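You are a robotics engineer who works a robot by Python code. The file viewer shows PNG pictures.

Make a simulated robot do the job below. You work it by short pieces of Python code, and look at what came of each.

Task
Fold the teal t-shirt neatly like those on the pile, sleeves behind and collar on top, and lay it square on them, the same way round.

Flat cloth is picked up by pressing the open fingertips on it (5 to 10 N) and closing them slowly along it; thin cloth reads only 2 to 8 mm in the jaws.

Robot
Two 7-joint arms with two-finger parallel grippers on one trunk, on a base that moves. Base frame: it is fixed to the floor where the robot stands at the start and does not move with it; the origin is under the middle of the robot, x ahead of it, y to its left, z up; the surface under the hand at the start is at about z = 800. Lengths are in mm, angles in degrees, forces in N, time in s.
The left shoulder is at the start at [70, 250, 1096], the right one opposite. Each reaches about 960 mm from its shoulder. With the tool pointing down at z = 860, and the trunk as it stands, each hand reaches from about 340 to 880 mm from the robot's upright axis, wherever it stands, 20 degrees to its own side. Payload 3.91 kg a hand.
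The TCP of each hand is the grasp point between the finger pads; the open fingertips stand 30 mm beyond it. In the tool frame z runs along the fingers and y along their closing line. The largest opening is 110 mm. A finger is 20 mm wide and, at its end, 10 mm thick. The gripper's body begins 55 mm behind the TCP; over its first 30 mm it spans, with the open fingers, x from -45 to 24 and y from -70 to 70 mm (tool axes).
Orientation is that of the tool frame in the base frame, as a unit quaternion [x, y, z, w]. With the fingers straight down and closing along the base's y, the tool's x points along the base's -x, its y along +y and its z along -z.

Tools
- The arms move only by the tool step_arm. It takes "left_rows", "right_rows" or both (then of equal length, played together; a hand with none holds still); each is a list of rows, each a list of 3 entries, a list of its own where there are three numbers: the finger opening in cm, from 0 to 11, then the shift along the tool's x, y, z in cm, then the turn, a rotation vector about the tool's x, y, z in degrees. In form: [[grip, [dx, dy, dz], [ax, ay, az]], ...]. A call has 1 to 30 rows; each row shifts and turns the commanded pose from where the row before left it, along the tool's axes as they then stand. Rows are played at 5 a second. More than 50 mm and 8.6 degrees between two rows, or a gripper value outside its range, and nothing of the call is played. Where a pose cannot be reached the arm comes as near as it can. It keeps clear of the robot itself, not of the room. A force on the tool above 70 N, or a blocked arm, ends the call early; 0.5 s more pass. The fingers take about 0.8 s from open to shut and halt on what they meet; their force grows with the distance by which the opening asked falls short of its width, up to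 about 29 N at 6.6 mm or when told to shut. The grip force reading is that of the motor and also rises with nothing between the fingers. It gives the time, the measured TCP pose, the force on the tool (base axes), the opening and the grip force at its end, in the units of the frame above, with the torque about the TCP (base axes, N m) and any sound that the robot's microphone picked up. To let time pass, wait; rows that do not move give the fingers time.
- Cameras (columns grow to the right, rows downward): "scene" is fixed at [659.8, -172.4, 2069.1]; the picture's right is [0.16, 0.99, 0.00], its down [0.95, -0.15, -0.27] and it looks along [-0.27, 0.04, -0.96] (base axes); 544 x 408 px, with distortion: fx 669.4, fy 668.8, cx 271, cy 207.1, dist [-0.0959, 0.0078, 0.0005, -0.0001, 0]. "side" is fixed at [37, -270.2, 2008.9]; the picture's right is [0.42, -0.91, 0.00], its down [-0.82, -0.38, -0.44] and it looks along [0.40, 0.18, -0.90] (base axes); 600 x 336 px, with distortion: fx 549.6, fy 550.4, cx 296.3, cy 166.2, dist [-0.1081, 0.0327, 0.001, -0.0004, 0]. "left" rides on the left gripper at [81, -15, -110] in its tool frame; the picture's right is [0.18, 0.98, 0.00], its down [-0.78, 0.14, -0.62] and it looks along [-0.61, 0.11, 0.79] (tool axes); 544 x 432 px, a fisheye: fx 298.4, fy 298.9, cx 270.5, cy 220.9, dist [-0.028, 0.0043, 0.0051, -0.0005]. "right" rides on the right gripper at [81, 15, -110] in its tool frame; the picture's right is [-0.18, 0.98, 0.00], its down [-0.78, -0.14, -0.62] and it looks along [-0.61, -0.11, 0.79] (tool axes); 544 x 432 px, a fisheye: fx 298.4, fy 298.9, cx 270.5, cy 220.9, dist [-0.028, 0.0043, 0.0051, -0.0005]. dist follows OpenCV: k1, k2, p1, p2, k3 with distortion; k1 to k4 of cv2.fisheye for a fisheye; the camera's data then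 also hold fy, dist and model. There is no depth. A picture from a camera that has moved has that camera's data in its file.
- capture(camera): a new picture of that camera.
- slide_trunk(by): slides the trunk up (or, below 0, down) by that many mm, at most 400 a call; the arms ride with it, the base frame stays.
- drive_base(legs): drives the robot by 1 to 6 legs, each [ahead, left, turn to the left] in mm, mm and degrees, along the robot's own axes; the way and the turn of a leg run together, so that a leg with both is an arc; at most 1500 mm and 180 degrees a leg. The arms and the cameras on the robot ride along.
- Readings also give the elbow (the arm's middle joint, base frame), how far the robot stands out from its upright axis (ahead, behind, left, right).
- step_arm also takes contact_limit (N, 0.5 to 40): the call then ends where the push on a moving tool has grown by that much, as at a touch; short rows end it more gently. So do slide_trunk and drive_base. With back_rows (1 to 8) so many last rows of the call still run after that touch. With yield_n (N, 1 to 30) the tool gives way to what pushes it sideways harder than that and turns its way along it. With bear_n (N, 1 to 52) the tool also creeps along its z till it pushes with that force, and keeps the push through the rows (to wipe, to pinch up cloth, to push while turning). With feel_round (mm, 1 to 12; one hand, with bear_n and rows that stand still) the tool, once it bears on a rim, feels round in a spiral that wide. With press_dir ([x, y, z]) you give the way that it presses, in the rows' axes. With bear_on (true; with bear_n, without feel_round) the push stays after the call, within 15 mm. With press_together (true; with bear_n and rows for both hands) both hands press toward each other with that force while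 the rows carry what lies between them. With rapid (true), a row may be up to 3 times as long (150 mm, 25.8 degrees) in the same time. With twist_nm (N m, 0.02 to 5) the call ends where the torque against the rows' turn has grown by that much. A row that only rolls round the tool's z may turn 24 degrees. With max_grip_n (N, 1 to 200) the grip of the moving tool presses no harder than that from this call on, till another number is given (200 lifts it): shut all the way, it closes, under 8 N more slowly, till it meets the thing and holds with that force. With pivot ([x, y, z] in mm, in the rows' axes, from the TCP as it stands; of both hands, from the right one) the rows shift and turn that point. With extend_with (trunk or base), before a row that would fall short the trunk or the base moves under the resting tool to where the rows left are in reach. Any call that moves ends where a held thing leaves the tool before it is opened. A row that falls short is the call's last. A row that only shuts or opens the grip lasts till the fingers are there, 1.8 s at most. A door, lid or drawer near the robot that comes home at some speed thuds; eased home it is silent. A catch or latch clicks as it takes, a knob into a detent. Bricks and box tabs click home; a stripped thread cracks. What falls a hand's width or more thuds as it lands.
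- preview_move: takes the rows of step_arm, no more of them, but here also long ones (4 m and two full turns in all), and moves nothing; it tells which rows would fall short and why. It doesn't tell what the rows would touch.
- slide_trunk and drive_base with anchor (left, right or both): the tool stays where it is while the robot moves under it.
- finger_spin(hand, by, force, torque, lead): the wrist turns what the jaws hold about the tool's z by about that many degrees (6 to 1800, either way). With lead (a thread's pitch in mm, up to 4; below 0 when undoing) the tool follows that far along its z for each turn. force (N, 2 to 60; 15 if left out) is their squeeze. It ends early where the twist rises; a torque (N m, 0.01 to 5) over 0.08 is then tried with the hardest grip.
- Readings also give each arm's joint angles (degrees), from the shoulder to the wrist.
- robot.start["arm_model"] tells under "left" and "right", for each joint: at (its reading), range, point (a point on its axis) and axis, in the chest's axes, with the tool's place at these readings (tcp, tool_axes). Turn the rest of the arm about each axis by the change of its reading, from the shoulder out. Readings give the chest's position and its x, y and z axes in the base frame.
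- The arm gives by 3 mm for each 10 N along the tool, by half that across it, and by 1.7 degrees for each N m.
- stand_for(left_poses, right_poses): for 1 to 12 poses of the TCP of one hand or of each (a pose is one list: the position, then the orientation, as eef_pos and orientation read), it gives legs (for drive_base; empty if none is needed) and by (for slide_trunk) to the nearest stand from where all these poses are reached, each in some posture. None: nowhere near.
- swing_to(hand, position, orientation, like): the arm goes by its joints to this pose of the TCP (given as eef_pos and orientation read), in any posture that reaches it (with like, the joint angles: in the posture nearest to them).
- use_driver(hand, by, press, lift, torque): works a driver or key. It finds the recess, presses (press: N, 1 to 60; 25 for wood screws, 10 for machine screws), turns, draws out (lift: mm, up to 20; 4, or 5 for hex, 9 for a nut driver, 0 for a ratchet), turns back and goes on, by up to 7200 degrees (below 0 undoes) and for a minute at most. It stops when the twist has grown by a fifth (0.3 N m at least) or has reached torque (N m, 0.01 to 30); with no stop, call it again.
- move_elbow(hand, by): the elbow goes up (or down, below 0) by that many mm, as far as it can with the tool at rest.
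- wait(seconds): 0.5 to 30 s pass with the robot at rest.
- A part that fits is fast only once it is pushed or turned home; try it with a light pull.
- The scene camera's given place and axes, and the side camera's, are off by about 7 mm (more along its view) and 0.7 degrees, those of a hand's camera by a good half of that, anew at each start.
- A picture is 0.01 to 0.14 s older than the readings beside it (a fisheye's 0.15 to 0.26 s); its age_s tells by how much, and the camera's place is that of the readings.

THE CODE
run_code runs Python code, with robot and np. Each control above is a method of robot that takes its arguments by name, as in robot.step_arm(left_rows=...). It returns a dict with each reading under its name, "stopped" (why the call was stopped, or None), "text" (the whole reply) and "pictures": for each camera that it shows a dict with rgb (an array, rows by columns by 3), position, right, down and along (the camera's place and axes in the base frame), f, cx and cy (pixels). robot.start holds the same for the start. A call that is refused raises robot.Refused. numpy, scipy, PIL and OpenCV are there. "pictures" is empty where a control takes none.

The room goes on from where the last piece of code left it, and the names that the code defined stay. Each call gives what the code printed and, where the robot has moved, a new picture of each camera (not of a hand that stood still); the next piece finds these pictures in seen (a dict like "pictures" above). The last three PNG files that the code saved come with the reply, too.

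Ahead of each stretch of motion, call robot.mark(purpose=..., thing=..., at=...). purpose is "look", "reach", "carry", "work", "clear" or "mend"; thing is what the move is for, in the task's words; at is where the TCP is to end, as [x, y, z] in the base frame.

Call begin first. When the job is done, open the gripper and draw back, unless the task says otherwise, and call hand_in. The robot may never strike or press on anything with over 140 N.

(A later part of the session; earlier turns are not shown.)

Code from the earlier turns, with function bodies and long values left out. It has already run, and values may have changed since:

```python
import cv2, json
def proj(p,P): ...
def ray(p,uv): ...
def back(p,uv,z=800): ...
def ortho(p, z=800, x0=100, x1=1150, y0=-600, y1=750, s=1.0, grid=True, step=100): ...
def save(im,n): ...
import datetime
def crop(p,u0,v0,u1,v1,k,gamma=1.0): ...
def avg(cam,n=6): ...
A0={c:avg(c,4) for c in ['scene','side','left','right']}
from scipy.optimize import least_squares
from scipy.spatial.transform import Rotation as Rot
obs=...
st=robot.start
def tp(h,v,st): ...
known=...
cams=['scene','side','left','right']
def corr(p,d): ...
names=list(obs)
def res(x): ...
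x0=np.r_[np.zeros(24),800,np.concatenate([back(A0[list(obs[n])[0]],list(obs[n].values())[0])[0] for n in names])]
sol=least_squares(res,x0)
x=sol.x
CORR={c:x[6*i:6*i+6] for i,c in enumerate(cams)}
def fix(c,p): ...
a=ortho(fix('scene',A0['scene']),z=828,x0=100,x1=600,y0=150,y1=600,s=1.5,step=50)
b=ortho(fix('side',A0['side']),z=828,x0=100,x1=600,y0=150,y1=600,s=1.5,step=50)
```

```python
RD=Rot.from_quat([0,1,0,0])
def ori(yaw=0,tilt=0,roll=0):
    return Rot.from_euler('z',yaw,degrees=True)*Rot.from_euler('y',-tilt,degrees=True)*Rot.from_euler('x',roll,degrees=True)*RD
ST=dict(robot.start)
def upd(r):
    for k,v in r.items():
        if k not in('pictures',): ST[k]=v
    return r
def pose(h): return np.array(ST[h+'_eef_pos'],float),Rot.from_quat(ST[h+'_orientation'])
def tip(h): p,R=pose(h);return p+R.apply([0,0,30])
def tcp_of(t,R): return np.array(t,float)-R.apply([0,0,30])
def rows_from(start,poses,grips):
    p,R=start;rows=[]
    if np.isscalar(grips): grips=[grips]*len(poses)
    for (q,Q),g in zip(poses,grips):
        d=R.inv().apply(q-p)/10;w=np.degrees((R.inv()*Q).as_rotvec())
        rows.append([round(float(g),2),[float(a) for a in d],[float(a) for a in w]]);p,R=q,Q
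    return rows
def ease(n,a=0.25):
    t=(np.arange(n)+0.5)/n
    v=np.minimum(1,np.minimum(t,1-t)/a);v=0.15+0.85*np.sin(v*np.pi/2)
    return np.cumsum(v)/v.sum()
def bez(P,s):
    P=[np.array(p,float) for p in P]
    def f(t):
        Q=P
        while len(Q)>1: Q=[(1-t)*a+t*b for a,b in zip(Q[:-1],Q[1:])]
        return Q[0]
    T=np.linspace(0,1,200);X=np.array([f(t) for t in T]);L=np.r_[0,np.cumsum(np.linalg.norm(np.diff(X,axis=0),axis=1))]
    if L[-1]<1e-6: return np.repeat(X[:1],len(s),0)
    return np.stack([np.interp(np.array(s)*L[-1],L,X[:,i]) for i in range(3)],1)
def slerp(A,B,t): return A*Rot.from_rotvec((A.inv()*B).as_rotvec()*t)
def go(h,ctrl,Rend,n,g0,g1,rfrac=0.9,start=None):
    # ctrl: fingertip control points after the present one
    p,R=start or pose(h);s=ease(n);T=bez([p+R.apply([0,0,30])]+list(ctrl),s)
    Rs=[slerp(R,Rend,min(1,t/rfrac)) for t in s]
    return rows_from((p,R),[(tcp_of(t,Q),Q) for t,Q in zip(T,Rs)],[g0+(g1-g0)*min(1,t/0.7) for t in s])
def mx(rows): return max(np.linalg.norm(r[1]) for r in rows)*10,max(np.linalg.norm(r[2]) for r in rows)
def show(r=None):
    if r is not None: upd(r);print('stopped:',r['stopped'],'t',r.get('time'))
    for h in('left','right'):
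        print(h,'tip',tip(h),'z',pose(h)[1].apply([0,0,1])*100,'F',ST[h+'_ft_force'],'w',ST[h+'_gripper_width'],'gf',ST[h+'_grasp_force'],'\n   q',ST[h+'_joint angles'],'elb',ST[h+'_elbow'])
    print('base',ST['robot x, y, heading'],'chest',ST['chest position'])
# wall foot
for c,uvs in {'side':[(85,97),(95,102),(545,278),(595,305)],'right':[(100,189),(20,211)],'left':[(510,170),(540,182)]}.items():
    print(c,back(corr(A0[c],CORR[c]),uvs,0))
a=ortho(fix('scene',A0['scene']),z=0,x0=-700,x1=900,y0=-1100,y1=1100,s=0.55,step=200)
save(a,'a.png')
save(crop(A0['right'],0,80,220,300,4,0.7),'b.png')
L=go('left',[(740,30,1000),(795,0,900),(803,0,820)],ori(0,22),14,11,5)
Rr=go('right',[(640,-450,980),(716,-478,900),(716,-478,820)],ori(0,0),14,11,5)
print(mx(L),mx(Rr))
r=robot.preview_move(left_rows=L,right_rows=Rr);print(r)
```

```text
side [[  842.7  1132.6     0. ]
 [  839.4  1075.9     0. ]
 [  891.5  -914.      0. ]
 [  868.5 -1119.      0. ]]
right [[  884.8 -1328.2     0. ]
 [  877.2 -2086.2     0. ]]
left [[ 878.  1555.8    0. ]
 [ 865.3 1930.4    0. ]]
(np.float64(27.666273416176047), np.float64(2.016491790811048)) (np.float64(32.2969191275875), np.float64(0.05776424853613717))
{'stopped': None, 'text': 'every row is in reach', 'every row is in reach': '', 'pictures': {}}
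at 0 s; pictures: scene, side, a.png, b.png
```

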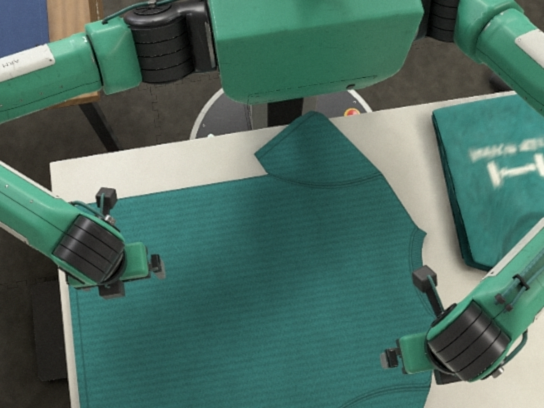

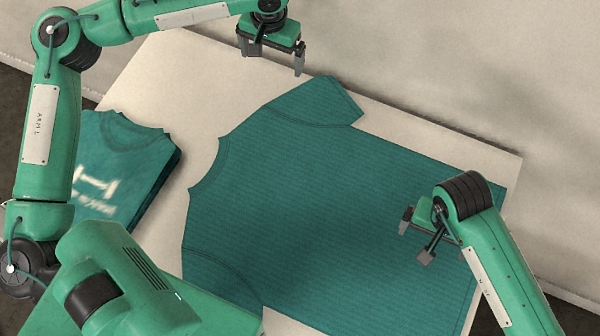

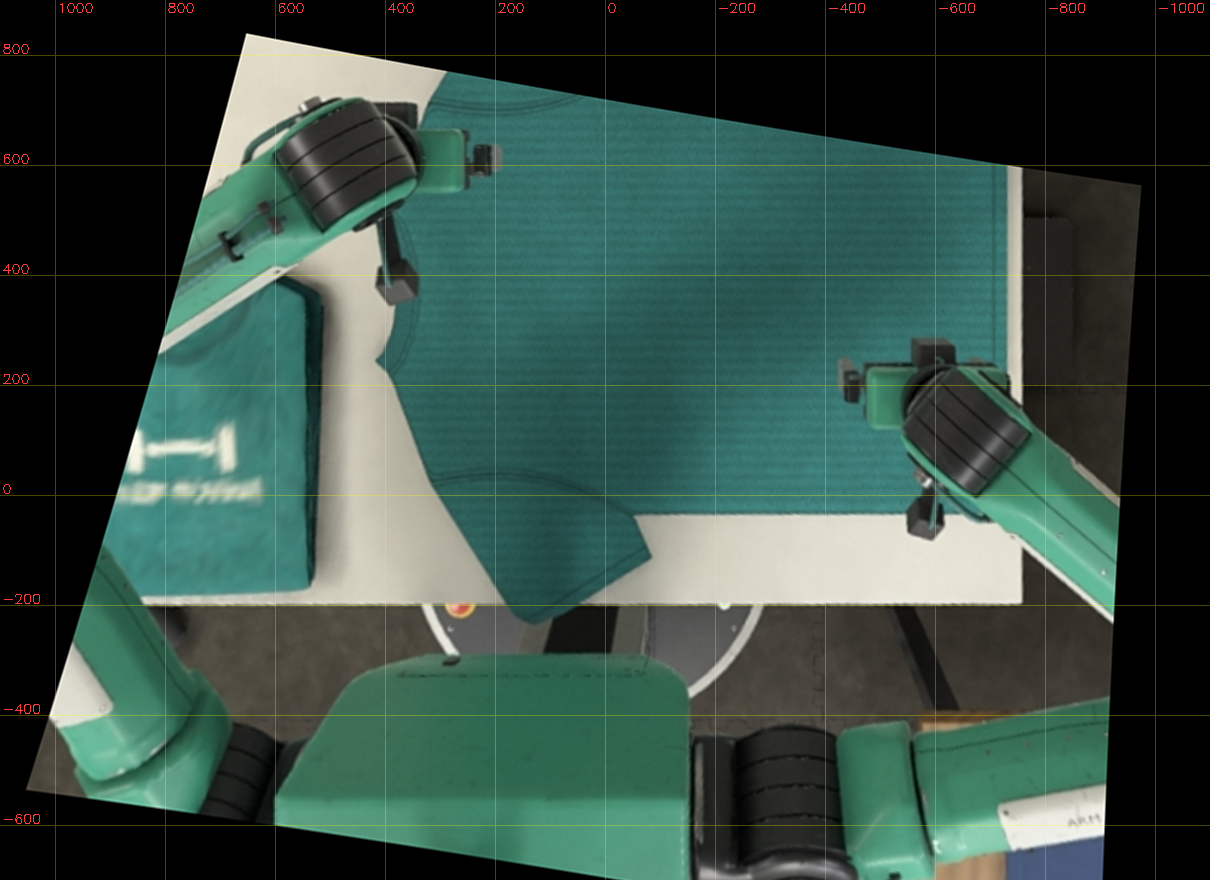

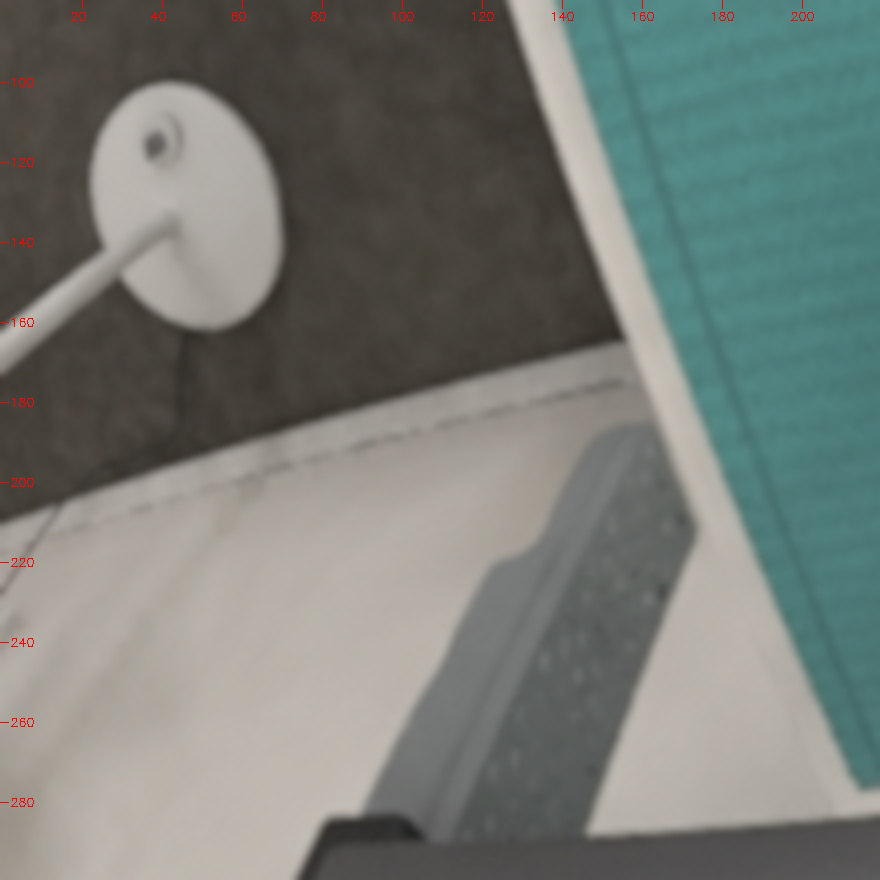

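```python
def prev(Lp=None,Rp=None,g=5):
    kw={}
    for h,P in(('left',Lp),('right',Rp)):
        if P is not None: kw[h+'_rows']=rows_from(pose(h),[(tcp_of(t,R),R) for t,R in P],g)
    r=robot.preview_move(**kw);print(r['text']);return r
def arc(p0,p1,H,n,zend=None,pw=1.0):
    # fold arc for the fingertip from p0 to p1, H high
    p0=np.array(p0,float);p1=np.array(p1,float);s=ease(n,0.2);out=[]
    for t in s:
        a=np.pi*t;u=(1-np.cos(a))/2
        q=p0+(p1-p0)*u;q[2]+=H*np.sin(a)**pw;out.append(q)
    return out,s
n=12
aL,s=arc((803,0,805),(465,0,820),150,n);aR,_=arc((716,-458,805),(550,-458,820),75,n)
prev([((803,0,805),ori(0,22))]+[(q,ori(0,22+23*t)) for q,t in zip(aL,s)],
     [((716,-478,805),ori(0,0))]+[(q,ori(0,45*t)) for q,t in zip(aR,s)])
# forward kinematics / IK for my own planning
AM=robot.start['arm_model']
def fk(h,q):
    m=AM[h];R=Rot.identity();t=np.zeros(3);pts=[]
    for i in range(7):
        p=np.array(m['point'][i]);a=np.array(m['axis'][i]);a=a/np.linalg.norm(a)
        pts.append(R.apply(p)+t)
        Ri=Rot.from_rotvec(a*np.radians(q[i]-m['at'][i]));ti=p-Ri.apply(p)
        t=R.apply(ti)+t;R=R*Ri
    return R.apply(m['tcp'])+t,R*Rot.from_matrix(np.array(m['tool_axes']).T),np.array(pts)
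def ik(h,p,R,q0,chest=(4,-1,1096),head=0):
    Rb=Rot.from_euler('z',head,degrees=True);pl=Rb.inv().apply(np.array(p)-chest);Rl=Rb.inv()*R
    rg=np.array(AM[h]['range']);q0=np.clip(q0,rg[:,0]+3.1,rg[:,1]-3.1)
    def f(q):
        a,b,_=fk(h,q);return np.r_[a-pl,np.degrees((b.inv()*Rl).as_rotvec())*3,(q-q0)*0.02]
    s=least_squares(f,q0,bounds=(rg[:,0]+3,rg[:,1]-3));a,b,pts=fk(h,s.x)
    return s.x,np.linalg.norm(s.fun[:6]),Rb.apply(pts)+chest
q=np.array(ST['left_joint angles'])
for t,R in [((803,0,805),ori(0,22)),((630,0,950),ori(0,33)),((465,0,820),ori(0,45))]:
    q,e,pts=ik('left',tcp_of(t,R),R,q);print(q,round(e,1),pts[3],pts[5])
q=np.array(ST['right_joint angles'])
for t,R in [((716,-478,805),ori(0,0)),((550,-458,820),ori(0,45))]:
    q,e,pts=ik('right',tcp_of(t,R),R,q);print(q,round(e,1),pts[3],pts[5])
```

```text
every row is in reach
[  90.6    4.  -108.1   54.7   82.6  -62.4   55.9] 0.0 [ 470.4  259.2 1095.5] [ 720.6   -0.1 1008.9]
[ 107.2   18.1 -104.3  103.7   70.4  -75.6   89.9] 0.0 [ 440.1  356.6 1206.7] [ 510.2   -0.1 1134.4]
[  93.1   10.8 -115.   129.3   38.9  -94.8  125.8] 0.0 [ 466.2  307.2 1110.9] [309.5  -0.1 975.5]
[  93.4   46.6 -110.    59.4  -78.7   76.4 -169. ] 0.0 [ 358.3 -527.5 1108.4] [ 716. -478. 1025.]
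[  89.9   88.6 -110.9  122.9 -141.2   40.7 -120.8] 0.0 [  98.4 -649.1 1090.3] [ 394.5 -458.   975.6]
at 0 s; pictures: scene, side
```

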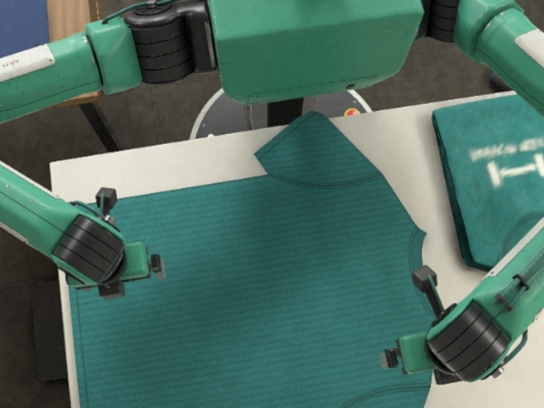

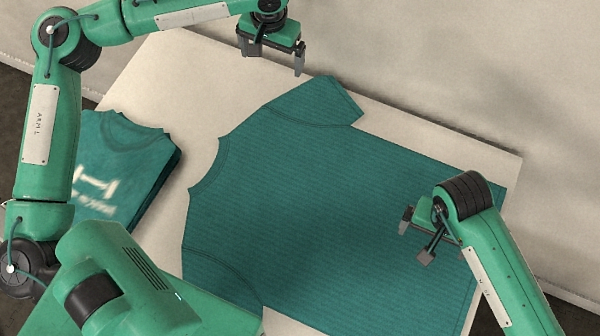

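```python
robot.mark(purpose='reach',thing='far sleeve and far hem corner of the teal t-shirt',at=[795,0,833])
L=go('left',[(740,30,1000),(780,0,900),(801,0,824)],ori(0,22),14,11,5)
Rr=go('right',[(640,-450,980),(715,-476,900),(715,-476,820)],ori(0,0),14,11,5)
r=robot.step_arm(left_rows=L,right_rows=Rr);show(r);print(r['text'])
```

```text
stopped: None t 4.1
left tip [800.3   1.2 825. ] z [ 37.1  -0.2 -92.9] F [0.0, -0.3, 0.4] w 49.6 gf 0.1 
   q [92.4, 5.9, -106.1, 58.3, 81.8, -64.6, 57.3] elb [470.1, 272.1, 1106.9]
right tip [ 714.5 -475.   821.8] z [  -0.    -0.2 -100. ] F [-0.1, 0.0, 0.0] w 50.1 gf 0.0 
   q [97.4, 47.6, -112.7, 62.6, -77.6, 76.9, -167.3] elb [352.1, -532.8, 1125.2]
base [-1.5, 1.1, -0.1] chest [5.2, -1.5, 1095.4]
time: 4.1
left_eef_pos: [789.2, 1.2, 852.9]
left_orientation: [-0.001, 0.982, -0.001, 0.189]
left_ft_force: [0.0, -0.3, 0.4]
left_ft_torque: [0.04, 0.01, 0.01]
left_gripper_width: 49.6
left_grasp_force: 0.1
left_joint angles: [92.4, 5.9, -106.1, 58.3, 81.8, -64.6, 57.3]
left_elbow: [470.1, 272.1, 1106.9]
right_eef_pos: [714.5, -474.9, 851.8]
right_orientation: [0.001, 1.0, -0.001, 0.0]
right_ft_force: [-0.1, 0.0, 0.0]
right_ft_torque: [-0.01, -0.02, 0.01]
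right_gripper_width: 50.1
right_grasp_force: 0.0
right_joint angles: [97.4, 47.6, -112.7, 62.6, -77.6, 76.9, -167.3]
right_elbow: [352.1, -532.8, 1125.2]
left joints allow a turn about the tool's z of: [220.0, -120.0]
right joints allow a turn about the tool's z of: [340.0, 0.0]
trunk travel left (down, up): [-531.0, 409.0]
robot x, y, heading: [-1.5, 1.1, -0.1]
stands out: [810.0, 290.0, 350.0, 610.0]
chest position: [5.2, -1.5, 1095.4]
chest axes: [[1.0, 0.0, -0.0048], [0.0, 1.0, 0.0015], [0.0048, -0.0015, 1.0]]
at 4 s; pictures: scene, right, left, side
```

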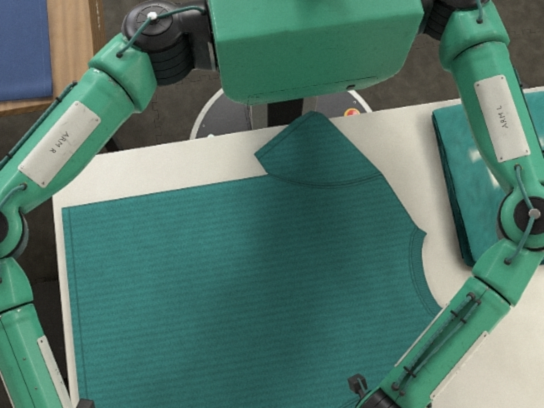

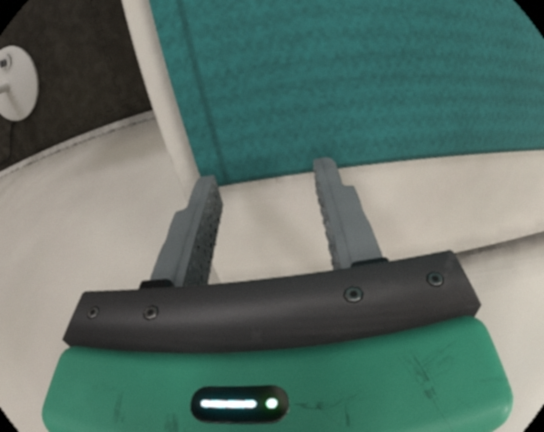

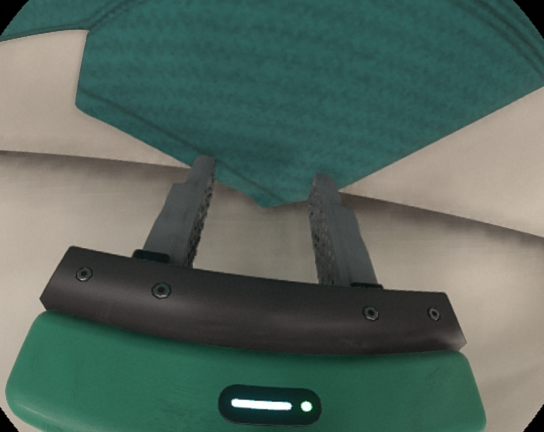

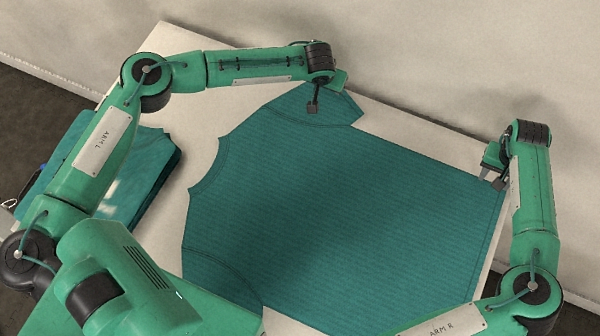

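```python
def foot(h,im,x1,y1,s,z=804,w=None):
    p,R=pose(h);w=w or ST[h+'_gripper_width'];zt=R.apply([0,0,1]);t=tip(h);k=(z-t[2])/zt[2]
    for sg in(-1,1):
        pts=[p+R.apply([a,sg*b,30+k]) for a,b in[(-10,w/2),(10,w/2),(10,w/2+10),(-10,w/2+10)]]
        cv2.polylines(im,[np.array([[(y1-q[1])*s,(x1-q[0])*s] for q in pts]).astype(np.int32)],True,(255,0,255),1)
    return im
def handview(h,p,z=804,half=110,s=3,c=None):
    t=tip(h) if c is None else c;x0,x1,y0,y1=int(t[0]-half),int(t[0]+half),int(t[1]-half),int(t[1]+half)
    return foot(h,ortho(p,z,x0,x1,y0,y1,s,step=20),x1,y1,s,z)[:half*2*s-2,:half*2*s-2]
save(np.hstack([handview('left',seen['left']),handview('right',seen['right'])]),'a.png')
```

```text
at 4 s; pictures: a.png
```

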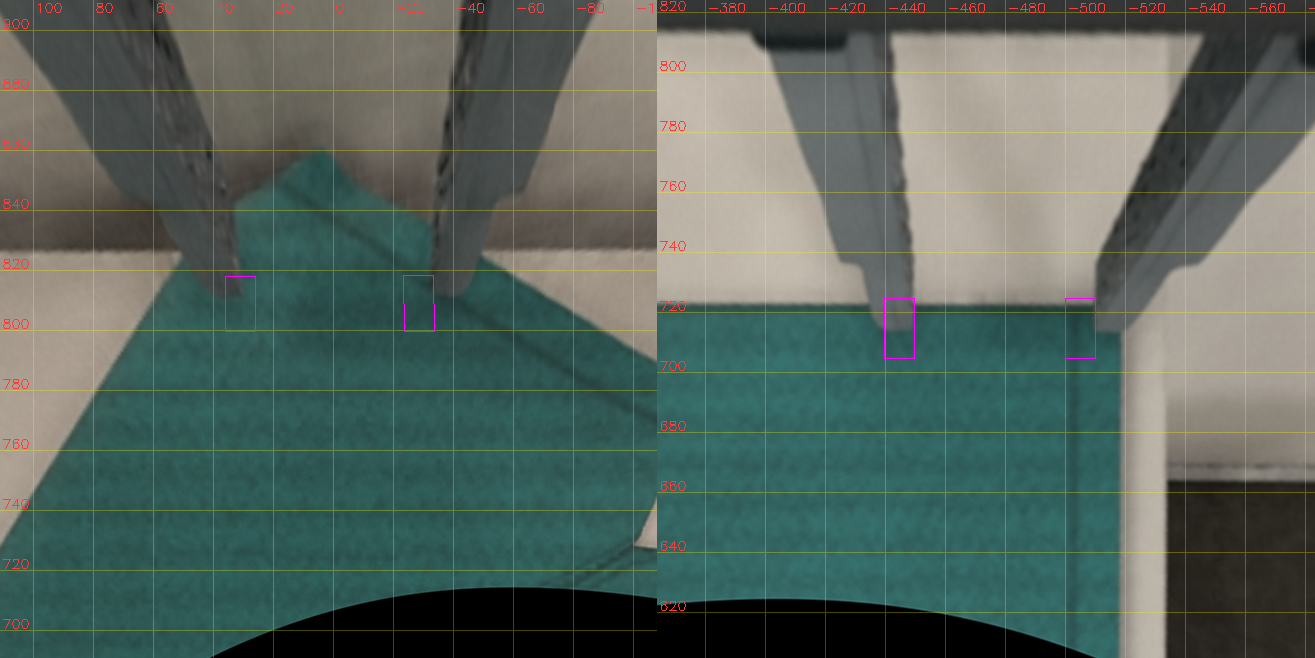

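```python
robot.mark(purpose='reach',thing='far sleeve and far hem corner of the teal t-shirt',at=[797,0,835])
L=[[5,[0,0,0.5],[0,0,0]]]*2+[[5,[0,0,0],[0,0,0]]]*5
Rr=[[5,[0.2,0,0.4],[0,0,0]]]*2+[[5,[0,0,0],[0,0,0]]]*5
r=robot.step_arm(left_rows=L,right_rows=Rr,bear_n=7);show(r);print(r['text'])
```

```text
stopped: None t 5.6
left tip [808.1   1.  806.9] z [ 37.3  -0.2 -92.8] F [-0.4, -0.8, 4.5] w 49.3 gf 0.1 
   q [90.3, 4.6, -106.0, 54.8, 81.2, -63.4, 55.5] elb [470.0, 263.0, 1093.1]
right tip [ 710.2 -474.8  799.2] z [   0.2   -0.4 -100. ] F [-0.6, -1.1, 8.4] w 50.1 gf 0.0 
   q [95.3, 47.7, -112.7, 62.9, -78.3, 74.8, -167.0] elb [351.9, -533.0, 1114.2]
base [-1.5, 1.1, -0.1] chest [4.0, -1.3, 1095.6]
time: 5.6
left_eef_pos: [796.9, 1.0, 834.7]
left_orientation: [-0.001, 0.982, -0.001, 0.19]
left_ft_force: [-0.4, -0.8, 4.5]
left_mean force: [-0.4, -0.19, 2.43]
left_ft_torque: [0.02, 0.01, 0.01]
left_gripper_width: 49.3
left_grasp_force: 0.1
left_joint angles: [90.3, 4.6, -106.0, 54.8, 81.2, -63.4, 55.5]
left_elbow: [470.0, 263.0, 1093.1]
right_eef_pos: [710.1, -474.7, 829.2]
right_orientation: [0.001, 1.0, -0.002, 0.001]
right_ft_force: [-0.6, -1.1, 8.4]
right_mean force: [0.23, -0.11, 1.29]
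right_ft_torque: [-0.23, 0.08, 0.0]
right_gripper_width: 50.1
right_grasp_force: 0.0
right_joint angles: [95.3, 47.7, -112.7, 62.9, -78.3, 74.8, -167.0]
right_elbow: [351.9, -533.0, 1114.2]
left joints allow a turn about the tool's z of: [220.0, -120.0]
right joints allow a turn about the tool's z of: [340.0, 0.0]
trunk travel left (down, up): [-531.0, 409.0]
robot x, y, heading: [-1.5, 1.1, -0.1]
stands out: [820.0, 290.0, 340.0, 610.0]
chest position: [4.0, -1.3, 1095.6]
chest axes: [[1.0, 0.0, -0.0035], [0.0, 1.0, 0.0012], [0.0035, -0.0012, 1.0]]
at 6 s; pictures: scene, right, left, side
```

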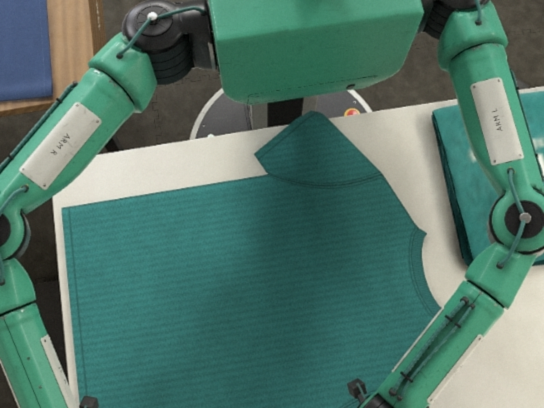

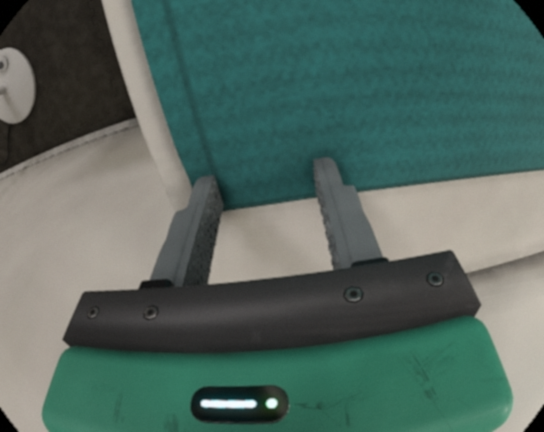

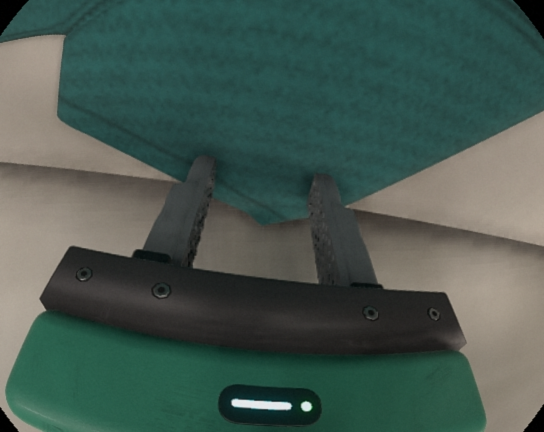

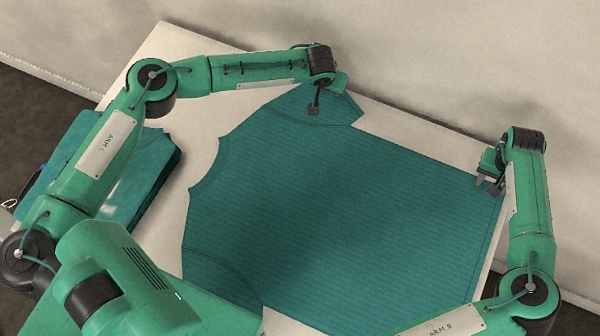

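```python
gs=[5,5,4.5,4,3.5,3,2.5,2,1.5,1,0,0,0]
L=[[g,[0,0,0],[0,0,0]] for g in gs]
Rr=[];pg=5
for i,g in enumerate(gs):
    Rr.append([g,[0,(pg-max(g,0.6))/2,0],[0.4 if i==0 else 0,0,0]]);pg=max(g,0.6)
r=robot.step_arm(left_rows=L,right_rows=Rr,bear_n=7);show(r);print(r['left_ft_torque'],r['right_ft_torque'])
```

```text
stopped: None t 8.5
left tip [808.7   0.7 806.7] z [ 37.9  -0.5 -92.5] F [-0.8, -0.8, 6.8] w 3.9 gf 29.2 
   q [90.1, 4.6, -105.8, 54.7, 80.7, -63.1, 55.3] elb [469.9, 263.0, 1091.1]
right tip [ 710.2 -453.8  799.1] z [   0.6   -1.  -100. ] F [-0.3, -1.6, 7.3] w 3.9 gf 29.4 
   q [95.4, 46.9, -112.7, 65.1, -79.2, 74.5, -163.8] elb [355.9, -530.1, 1114.9]
base [-1.5, 1.1, -0.1] chest [3.5, -1.2, 1095.4]
[-0.06, 0.0, -0.02] [-0.09, 0.06, 0.02]
at 9 s; pictures: scene, right, left, side
```

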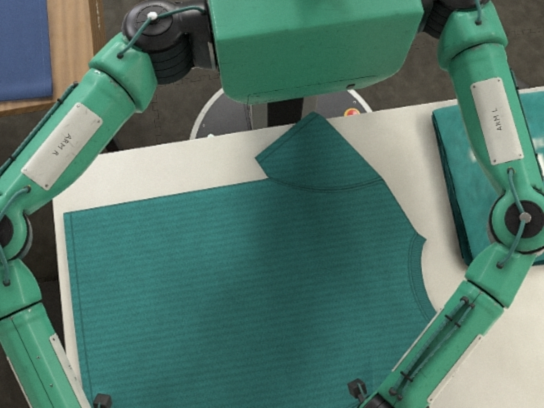

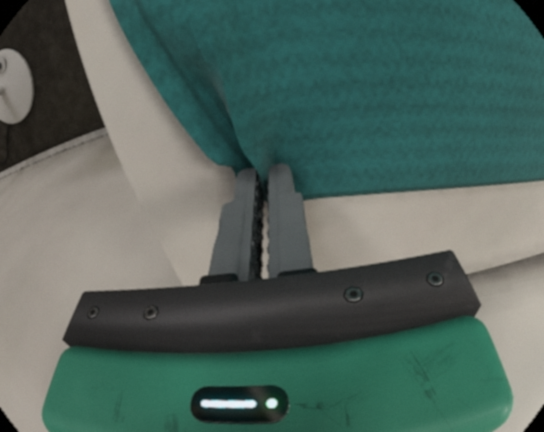

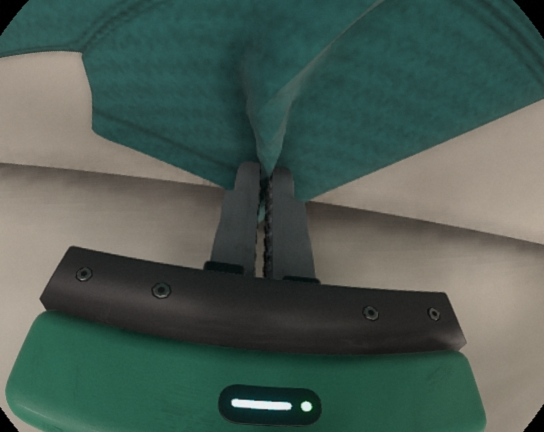

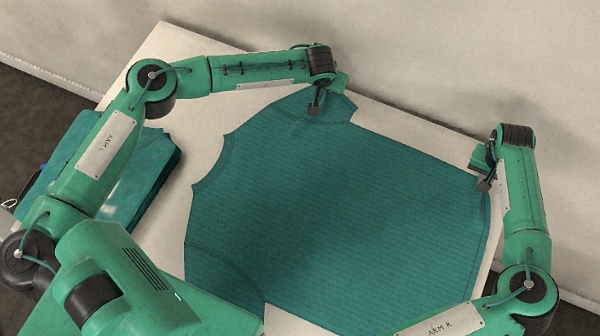

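```python
def views(z=804,x0=100,x1=880,y0=-600,y1=300,s=1.4,n=3,step=50,names=('a.png','b.png')):
    global PS,PC
    PS=fix('side',avg('side',n));PC=fix('scene',avg('scene',n))
    g=lambda im:((im/255.)**0.8*255).astype(np.uint8)
    save(g(ortho(PS,z,x0,x1,y0,y1,s,step=step)),names[0]);save(g(ortho(PC,z,x0,min(x1,760),y0,y1,s,step=step)),names[1])
views()
```

```text
at 9 s; pictures: a.png, b.png
```

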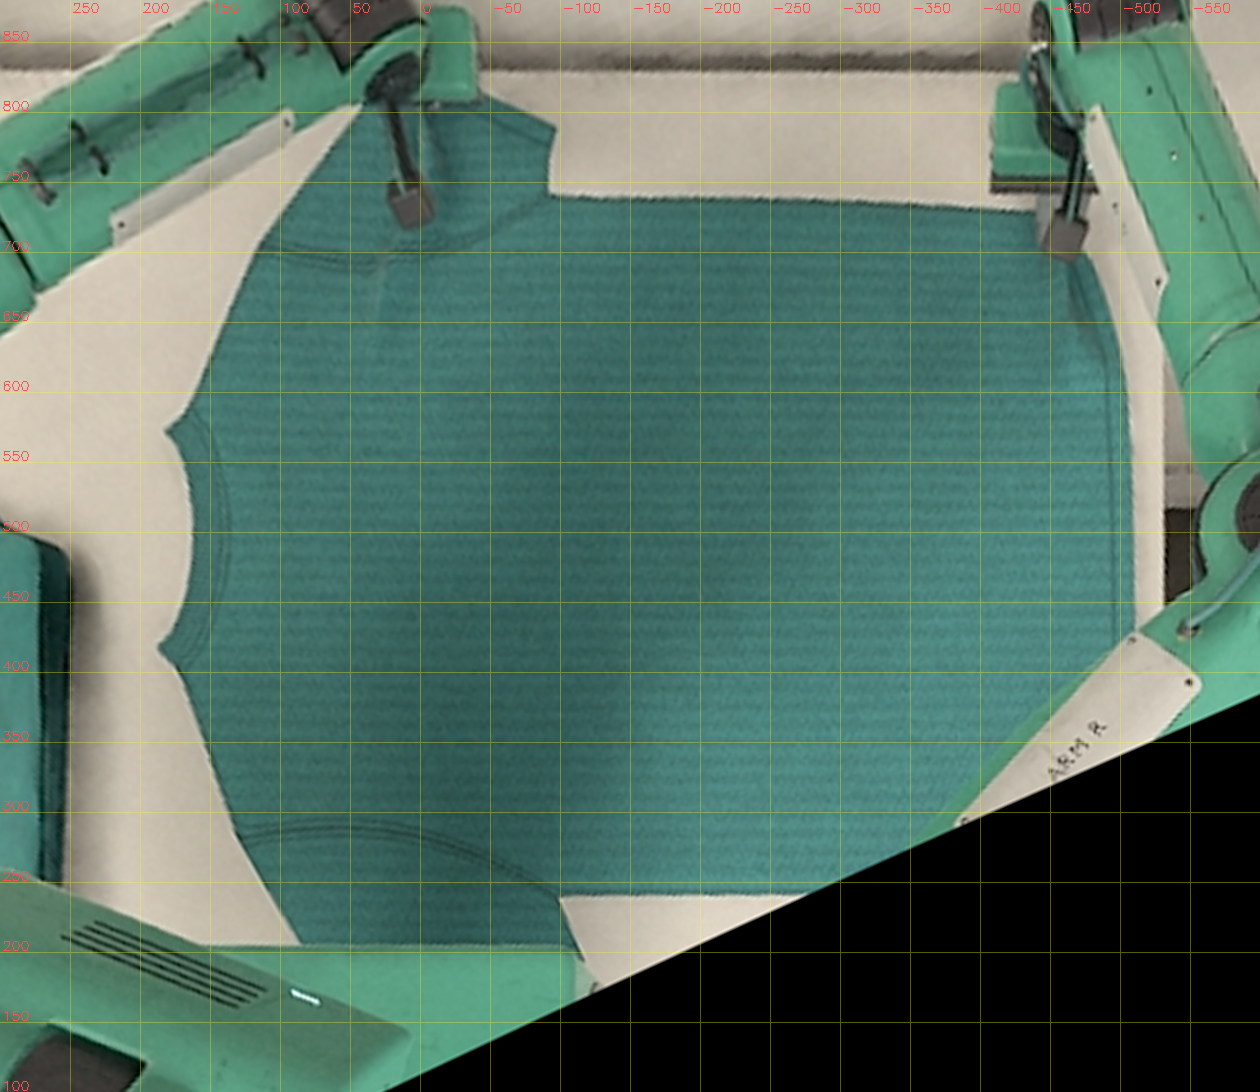

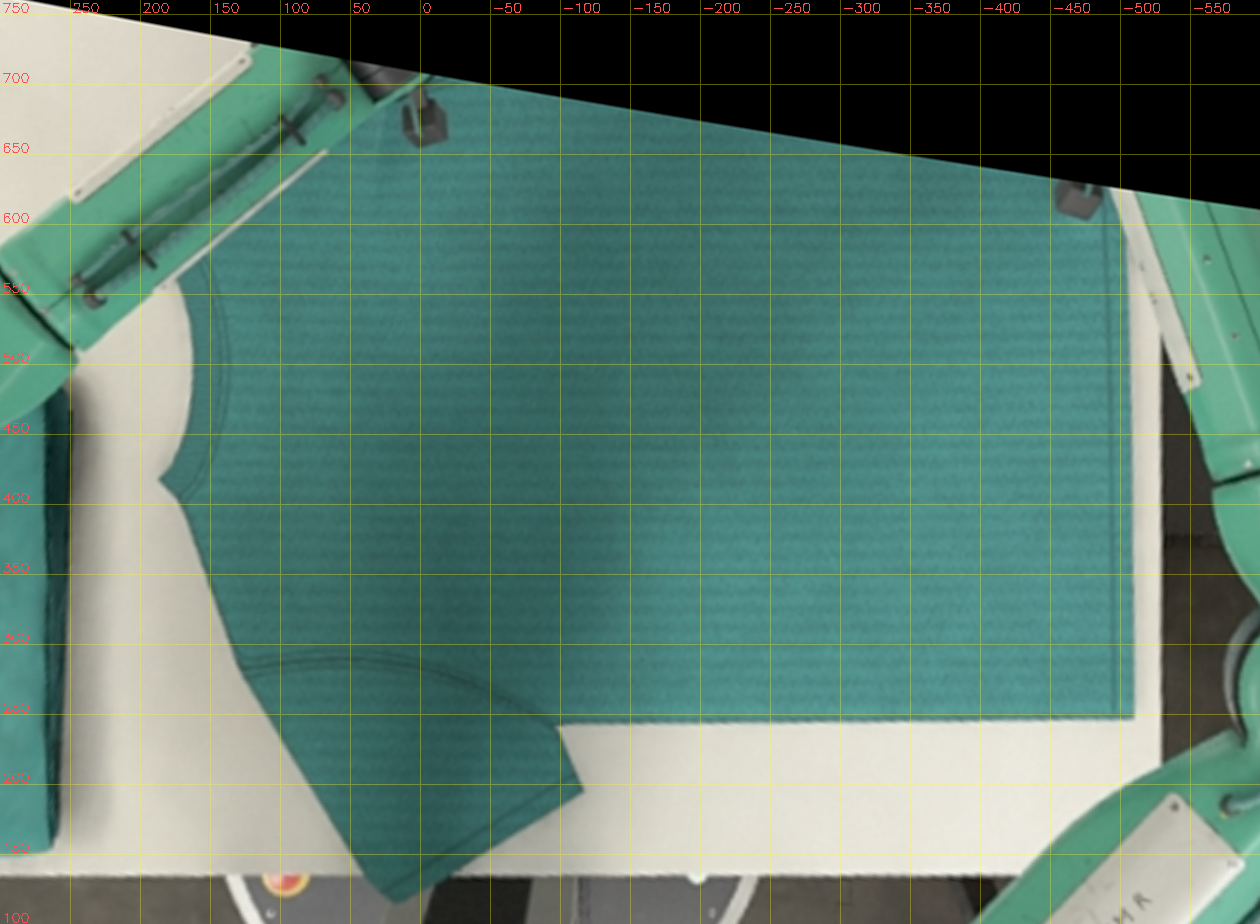

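```python
robot.mark(purpose='work',thing='fold the far side and sleeve of the teal t-shirt over its back',at=[450,3,841])
n=20
aL,s=arc(tip('left'),(471,3,822),150,n);aR,_=arc(tip('right'),(559,-453,818),70,n)
FL=[(tcp_of(q,ori(0,22+23*t)),ori(0,22+23*t)) for q,t in zip(aL,s)]
FR=[(tcp_of(q,ori(0,45*t)),ori(0,45*t)) for q,t in zip(aR,s)]
k=12
L=rows_from(pose('left'),FL[:k],0);Rr=rows_from(pose('right'),FR[:k],0);print(mx(L),mx(Rr))
r=robot.step_arm(left_rows=L,right_rows=Rr);show(r)
views()
```

```text
(np.float64(30.812441893446618), np.float64(1.310022059511571)) (np.float64(14.992101300635843), np.float64(2.5630866381748016))
stopped: None t 11.5
left tip [581.7   1.4 954.6] z [ 58.4   0.3 -81.2] F [0.3, -0.1, -0.1] w 3.9 gf 29.0 
   q [110.5, 18.9, -105.2, 113.9, 68.1, -78.2, 99.5] elb [432.3, 361.0, 1226.2]
right tip [ 608.8 -452.9  873.9] z [ 45.1   0.4 -89.2] F [0.4, -1.1, 0.8] w 3.9 gf 29.0 
   q [105.4, 75.6, -111.5, 109.0, -104.8, 60.3, -142.2] elb [184.9, -633.1, 1119.9]
base [-1.5, 1.1, -0.1] chest [4.4, -1.5, 1095.4]
at 12 s; pictures: scene, right, left, side, a.png, b.png
```

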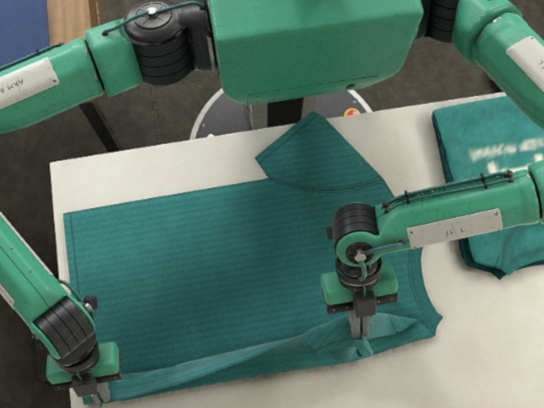

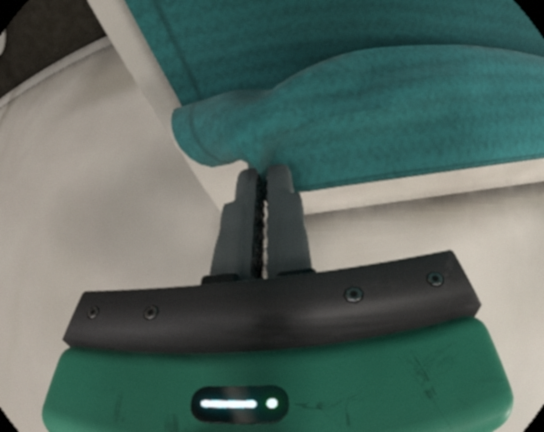

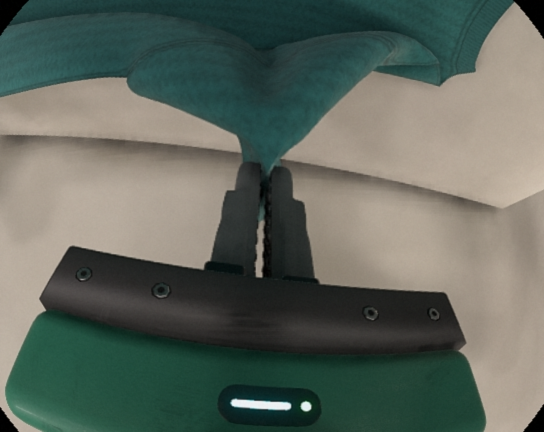

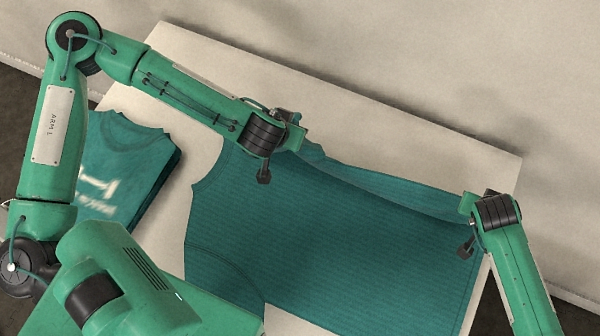

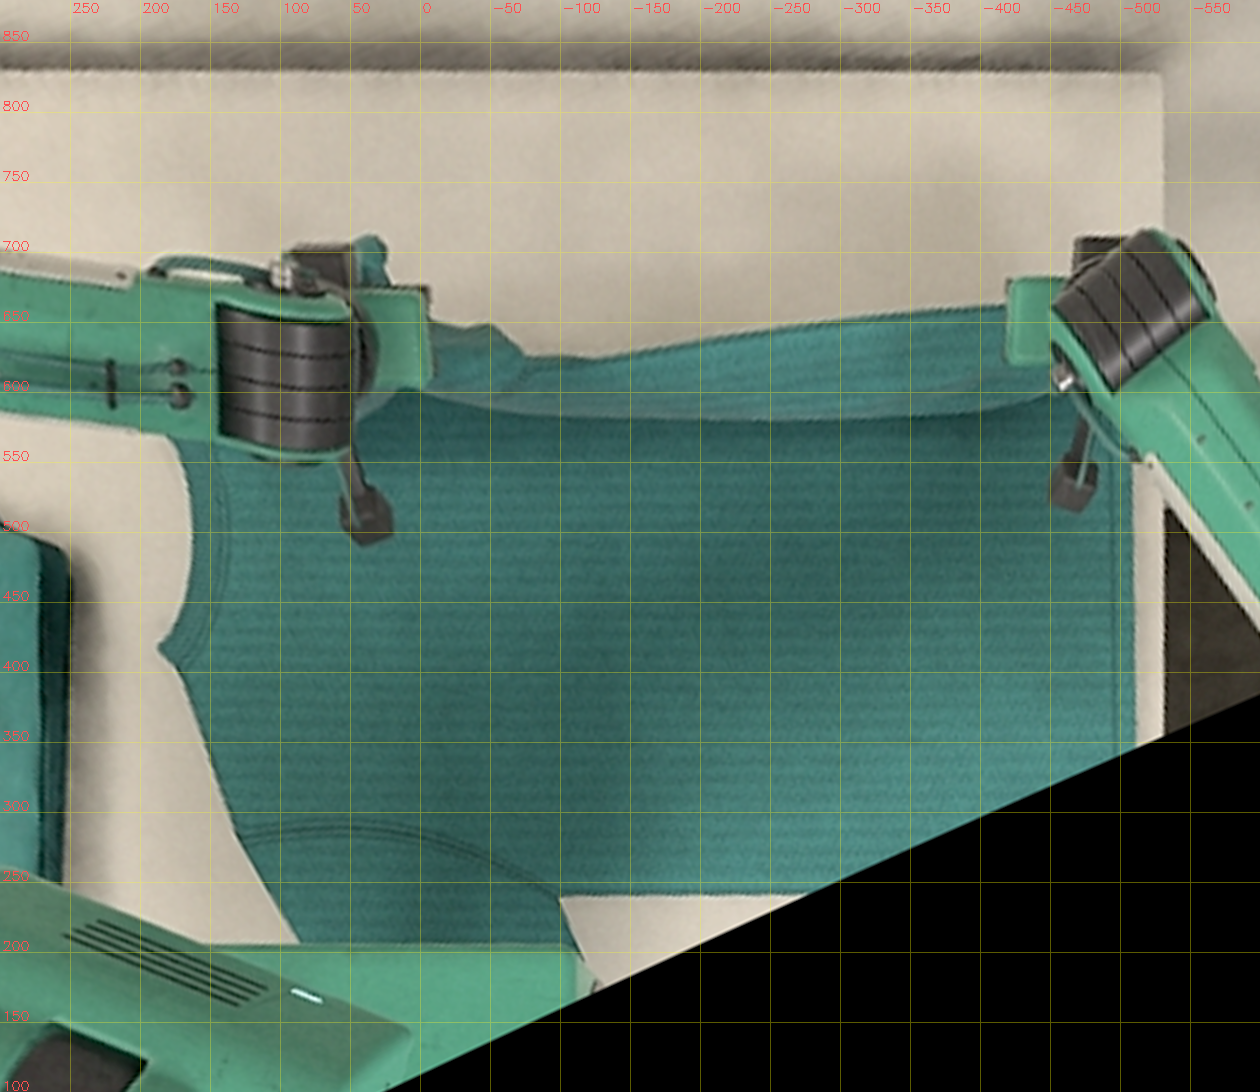

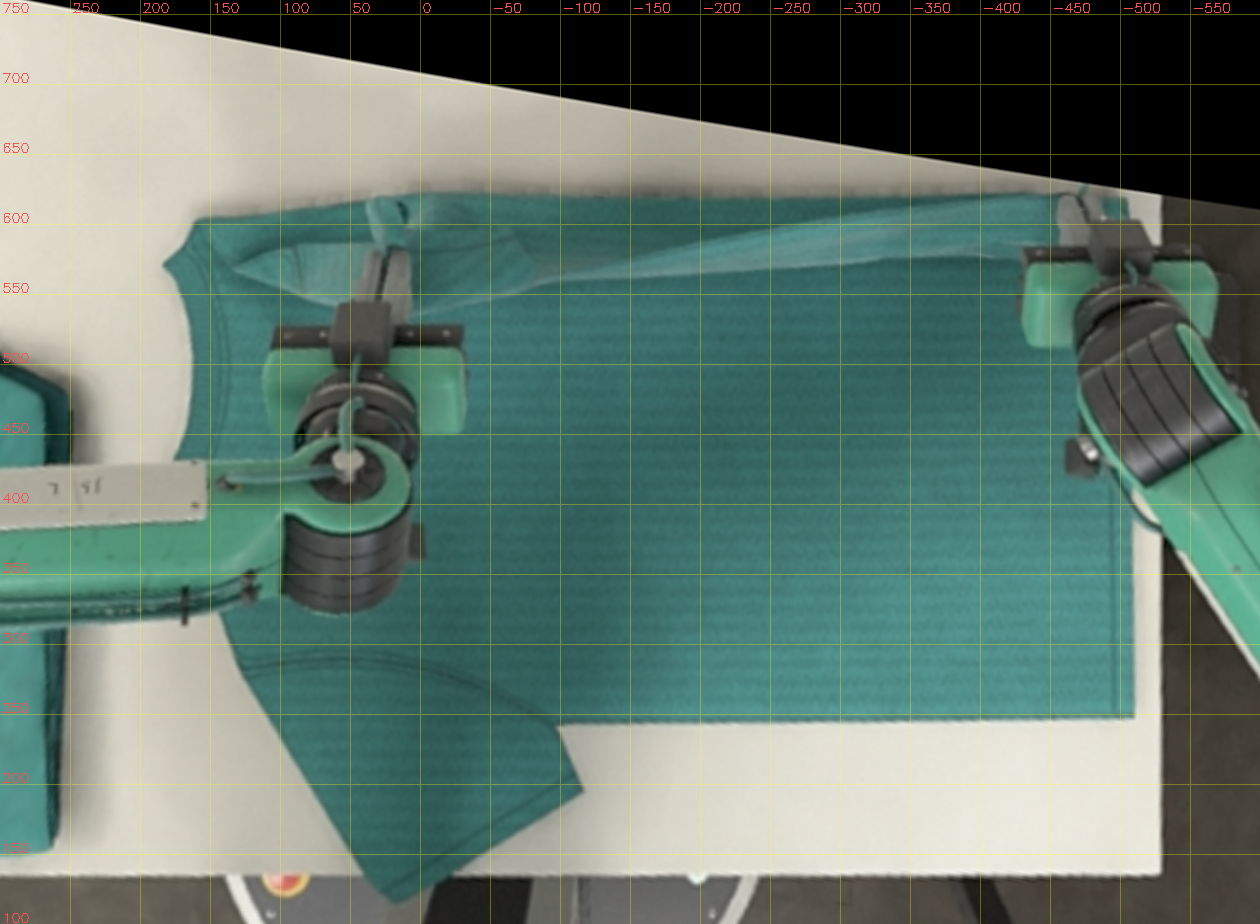

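```python
L=go('left',[(520,3,935),(490,3,880),(482,3,838)],ori(0,60),9,0,0,rfrac=1)
Rr=go('right',[(585,-453,868),(570,-453,848),(566,-453,826)],ori(0,55),9,0,0,rfrac=1)
print(mx(L),mx(Rr));t=robot.preview_move(left_rows=L,right_rows=Rr)['text'];print(t)
if t.startswith('every'):
    r=robot.step_arm(left_rows=L,right_rows=Rr);show(r)
    views()
```

```text
(np.float64(22.677305327631547), np.float64(3.168998249515615)) (np.float64(10.801843295059864), np.float64(3.681759174602376))
every row is in reach
stopped: None t 14.8
left tip [481.7   3.4 838.3] z [ 86.6  -0.  -50. ] F [0.3, 0.1, 0.5] w 3.9 gf 29.4 
   q [99.0, 4.3, -124.5, 130.7, 29.5, -101.5, 136.5] elb [466.9, 264.0, 1145.9]
right tip [ 566.3 -453.3  825.6] z [ 82.3   0.4 -56.7] F [0.4, -2.5, 1.8] w 3.9 gf 29.6 
   q [91.9, 88.5, -116.9, 123.9, -163.7, 36.1, -102.6] elb [99.0, -649.1, 1086.9]
base [-1.5, 1.1, -0.1] chest [3.0, -2.1, 1094.6]
at 15 s; pictures: scene, right, left, side, a.png, b.png
```

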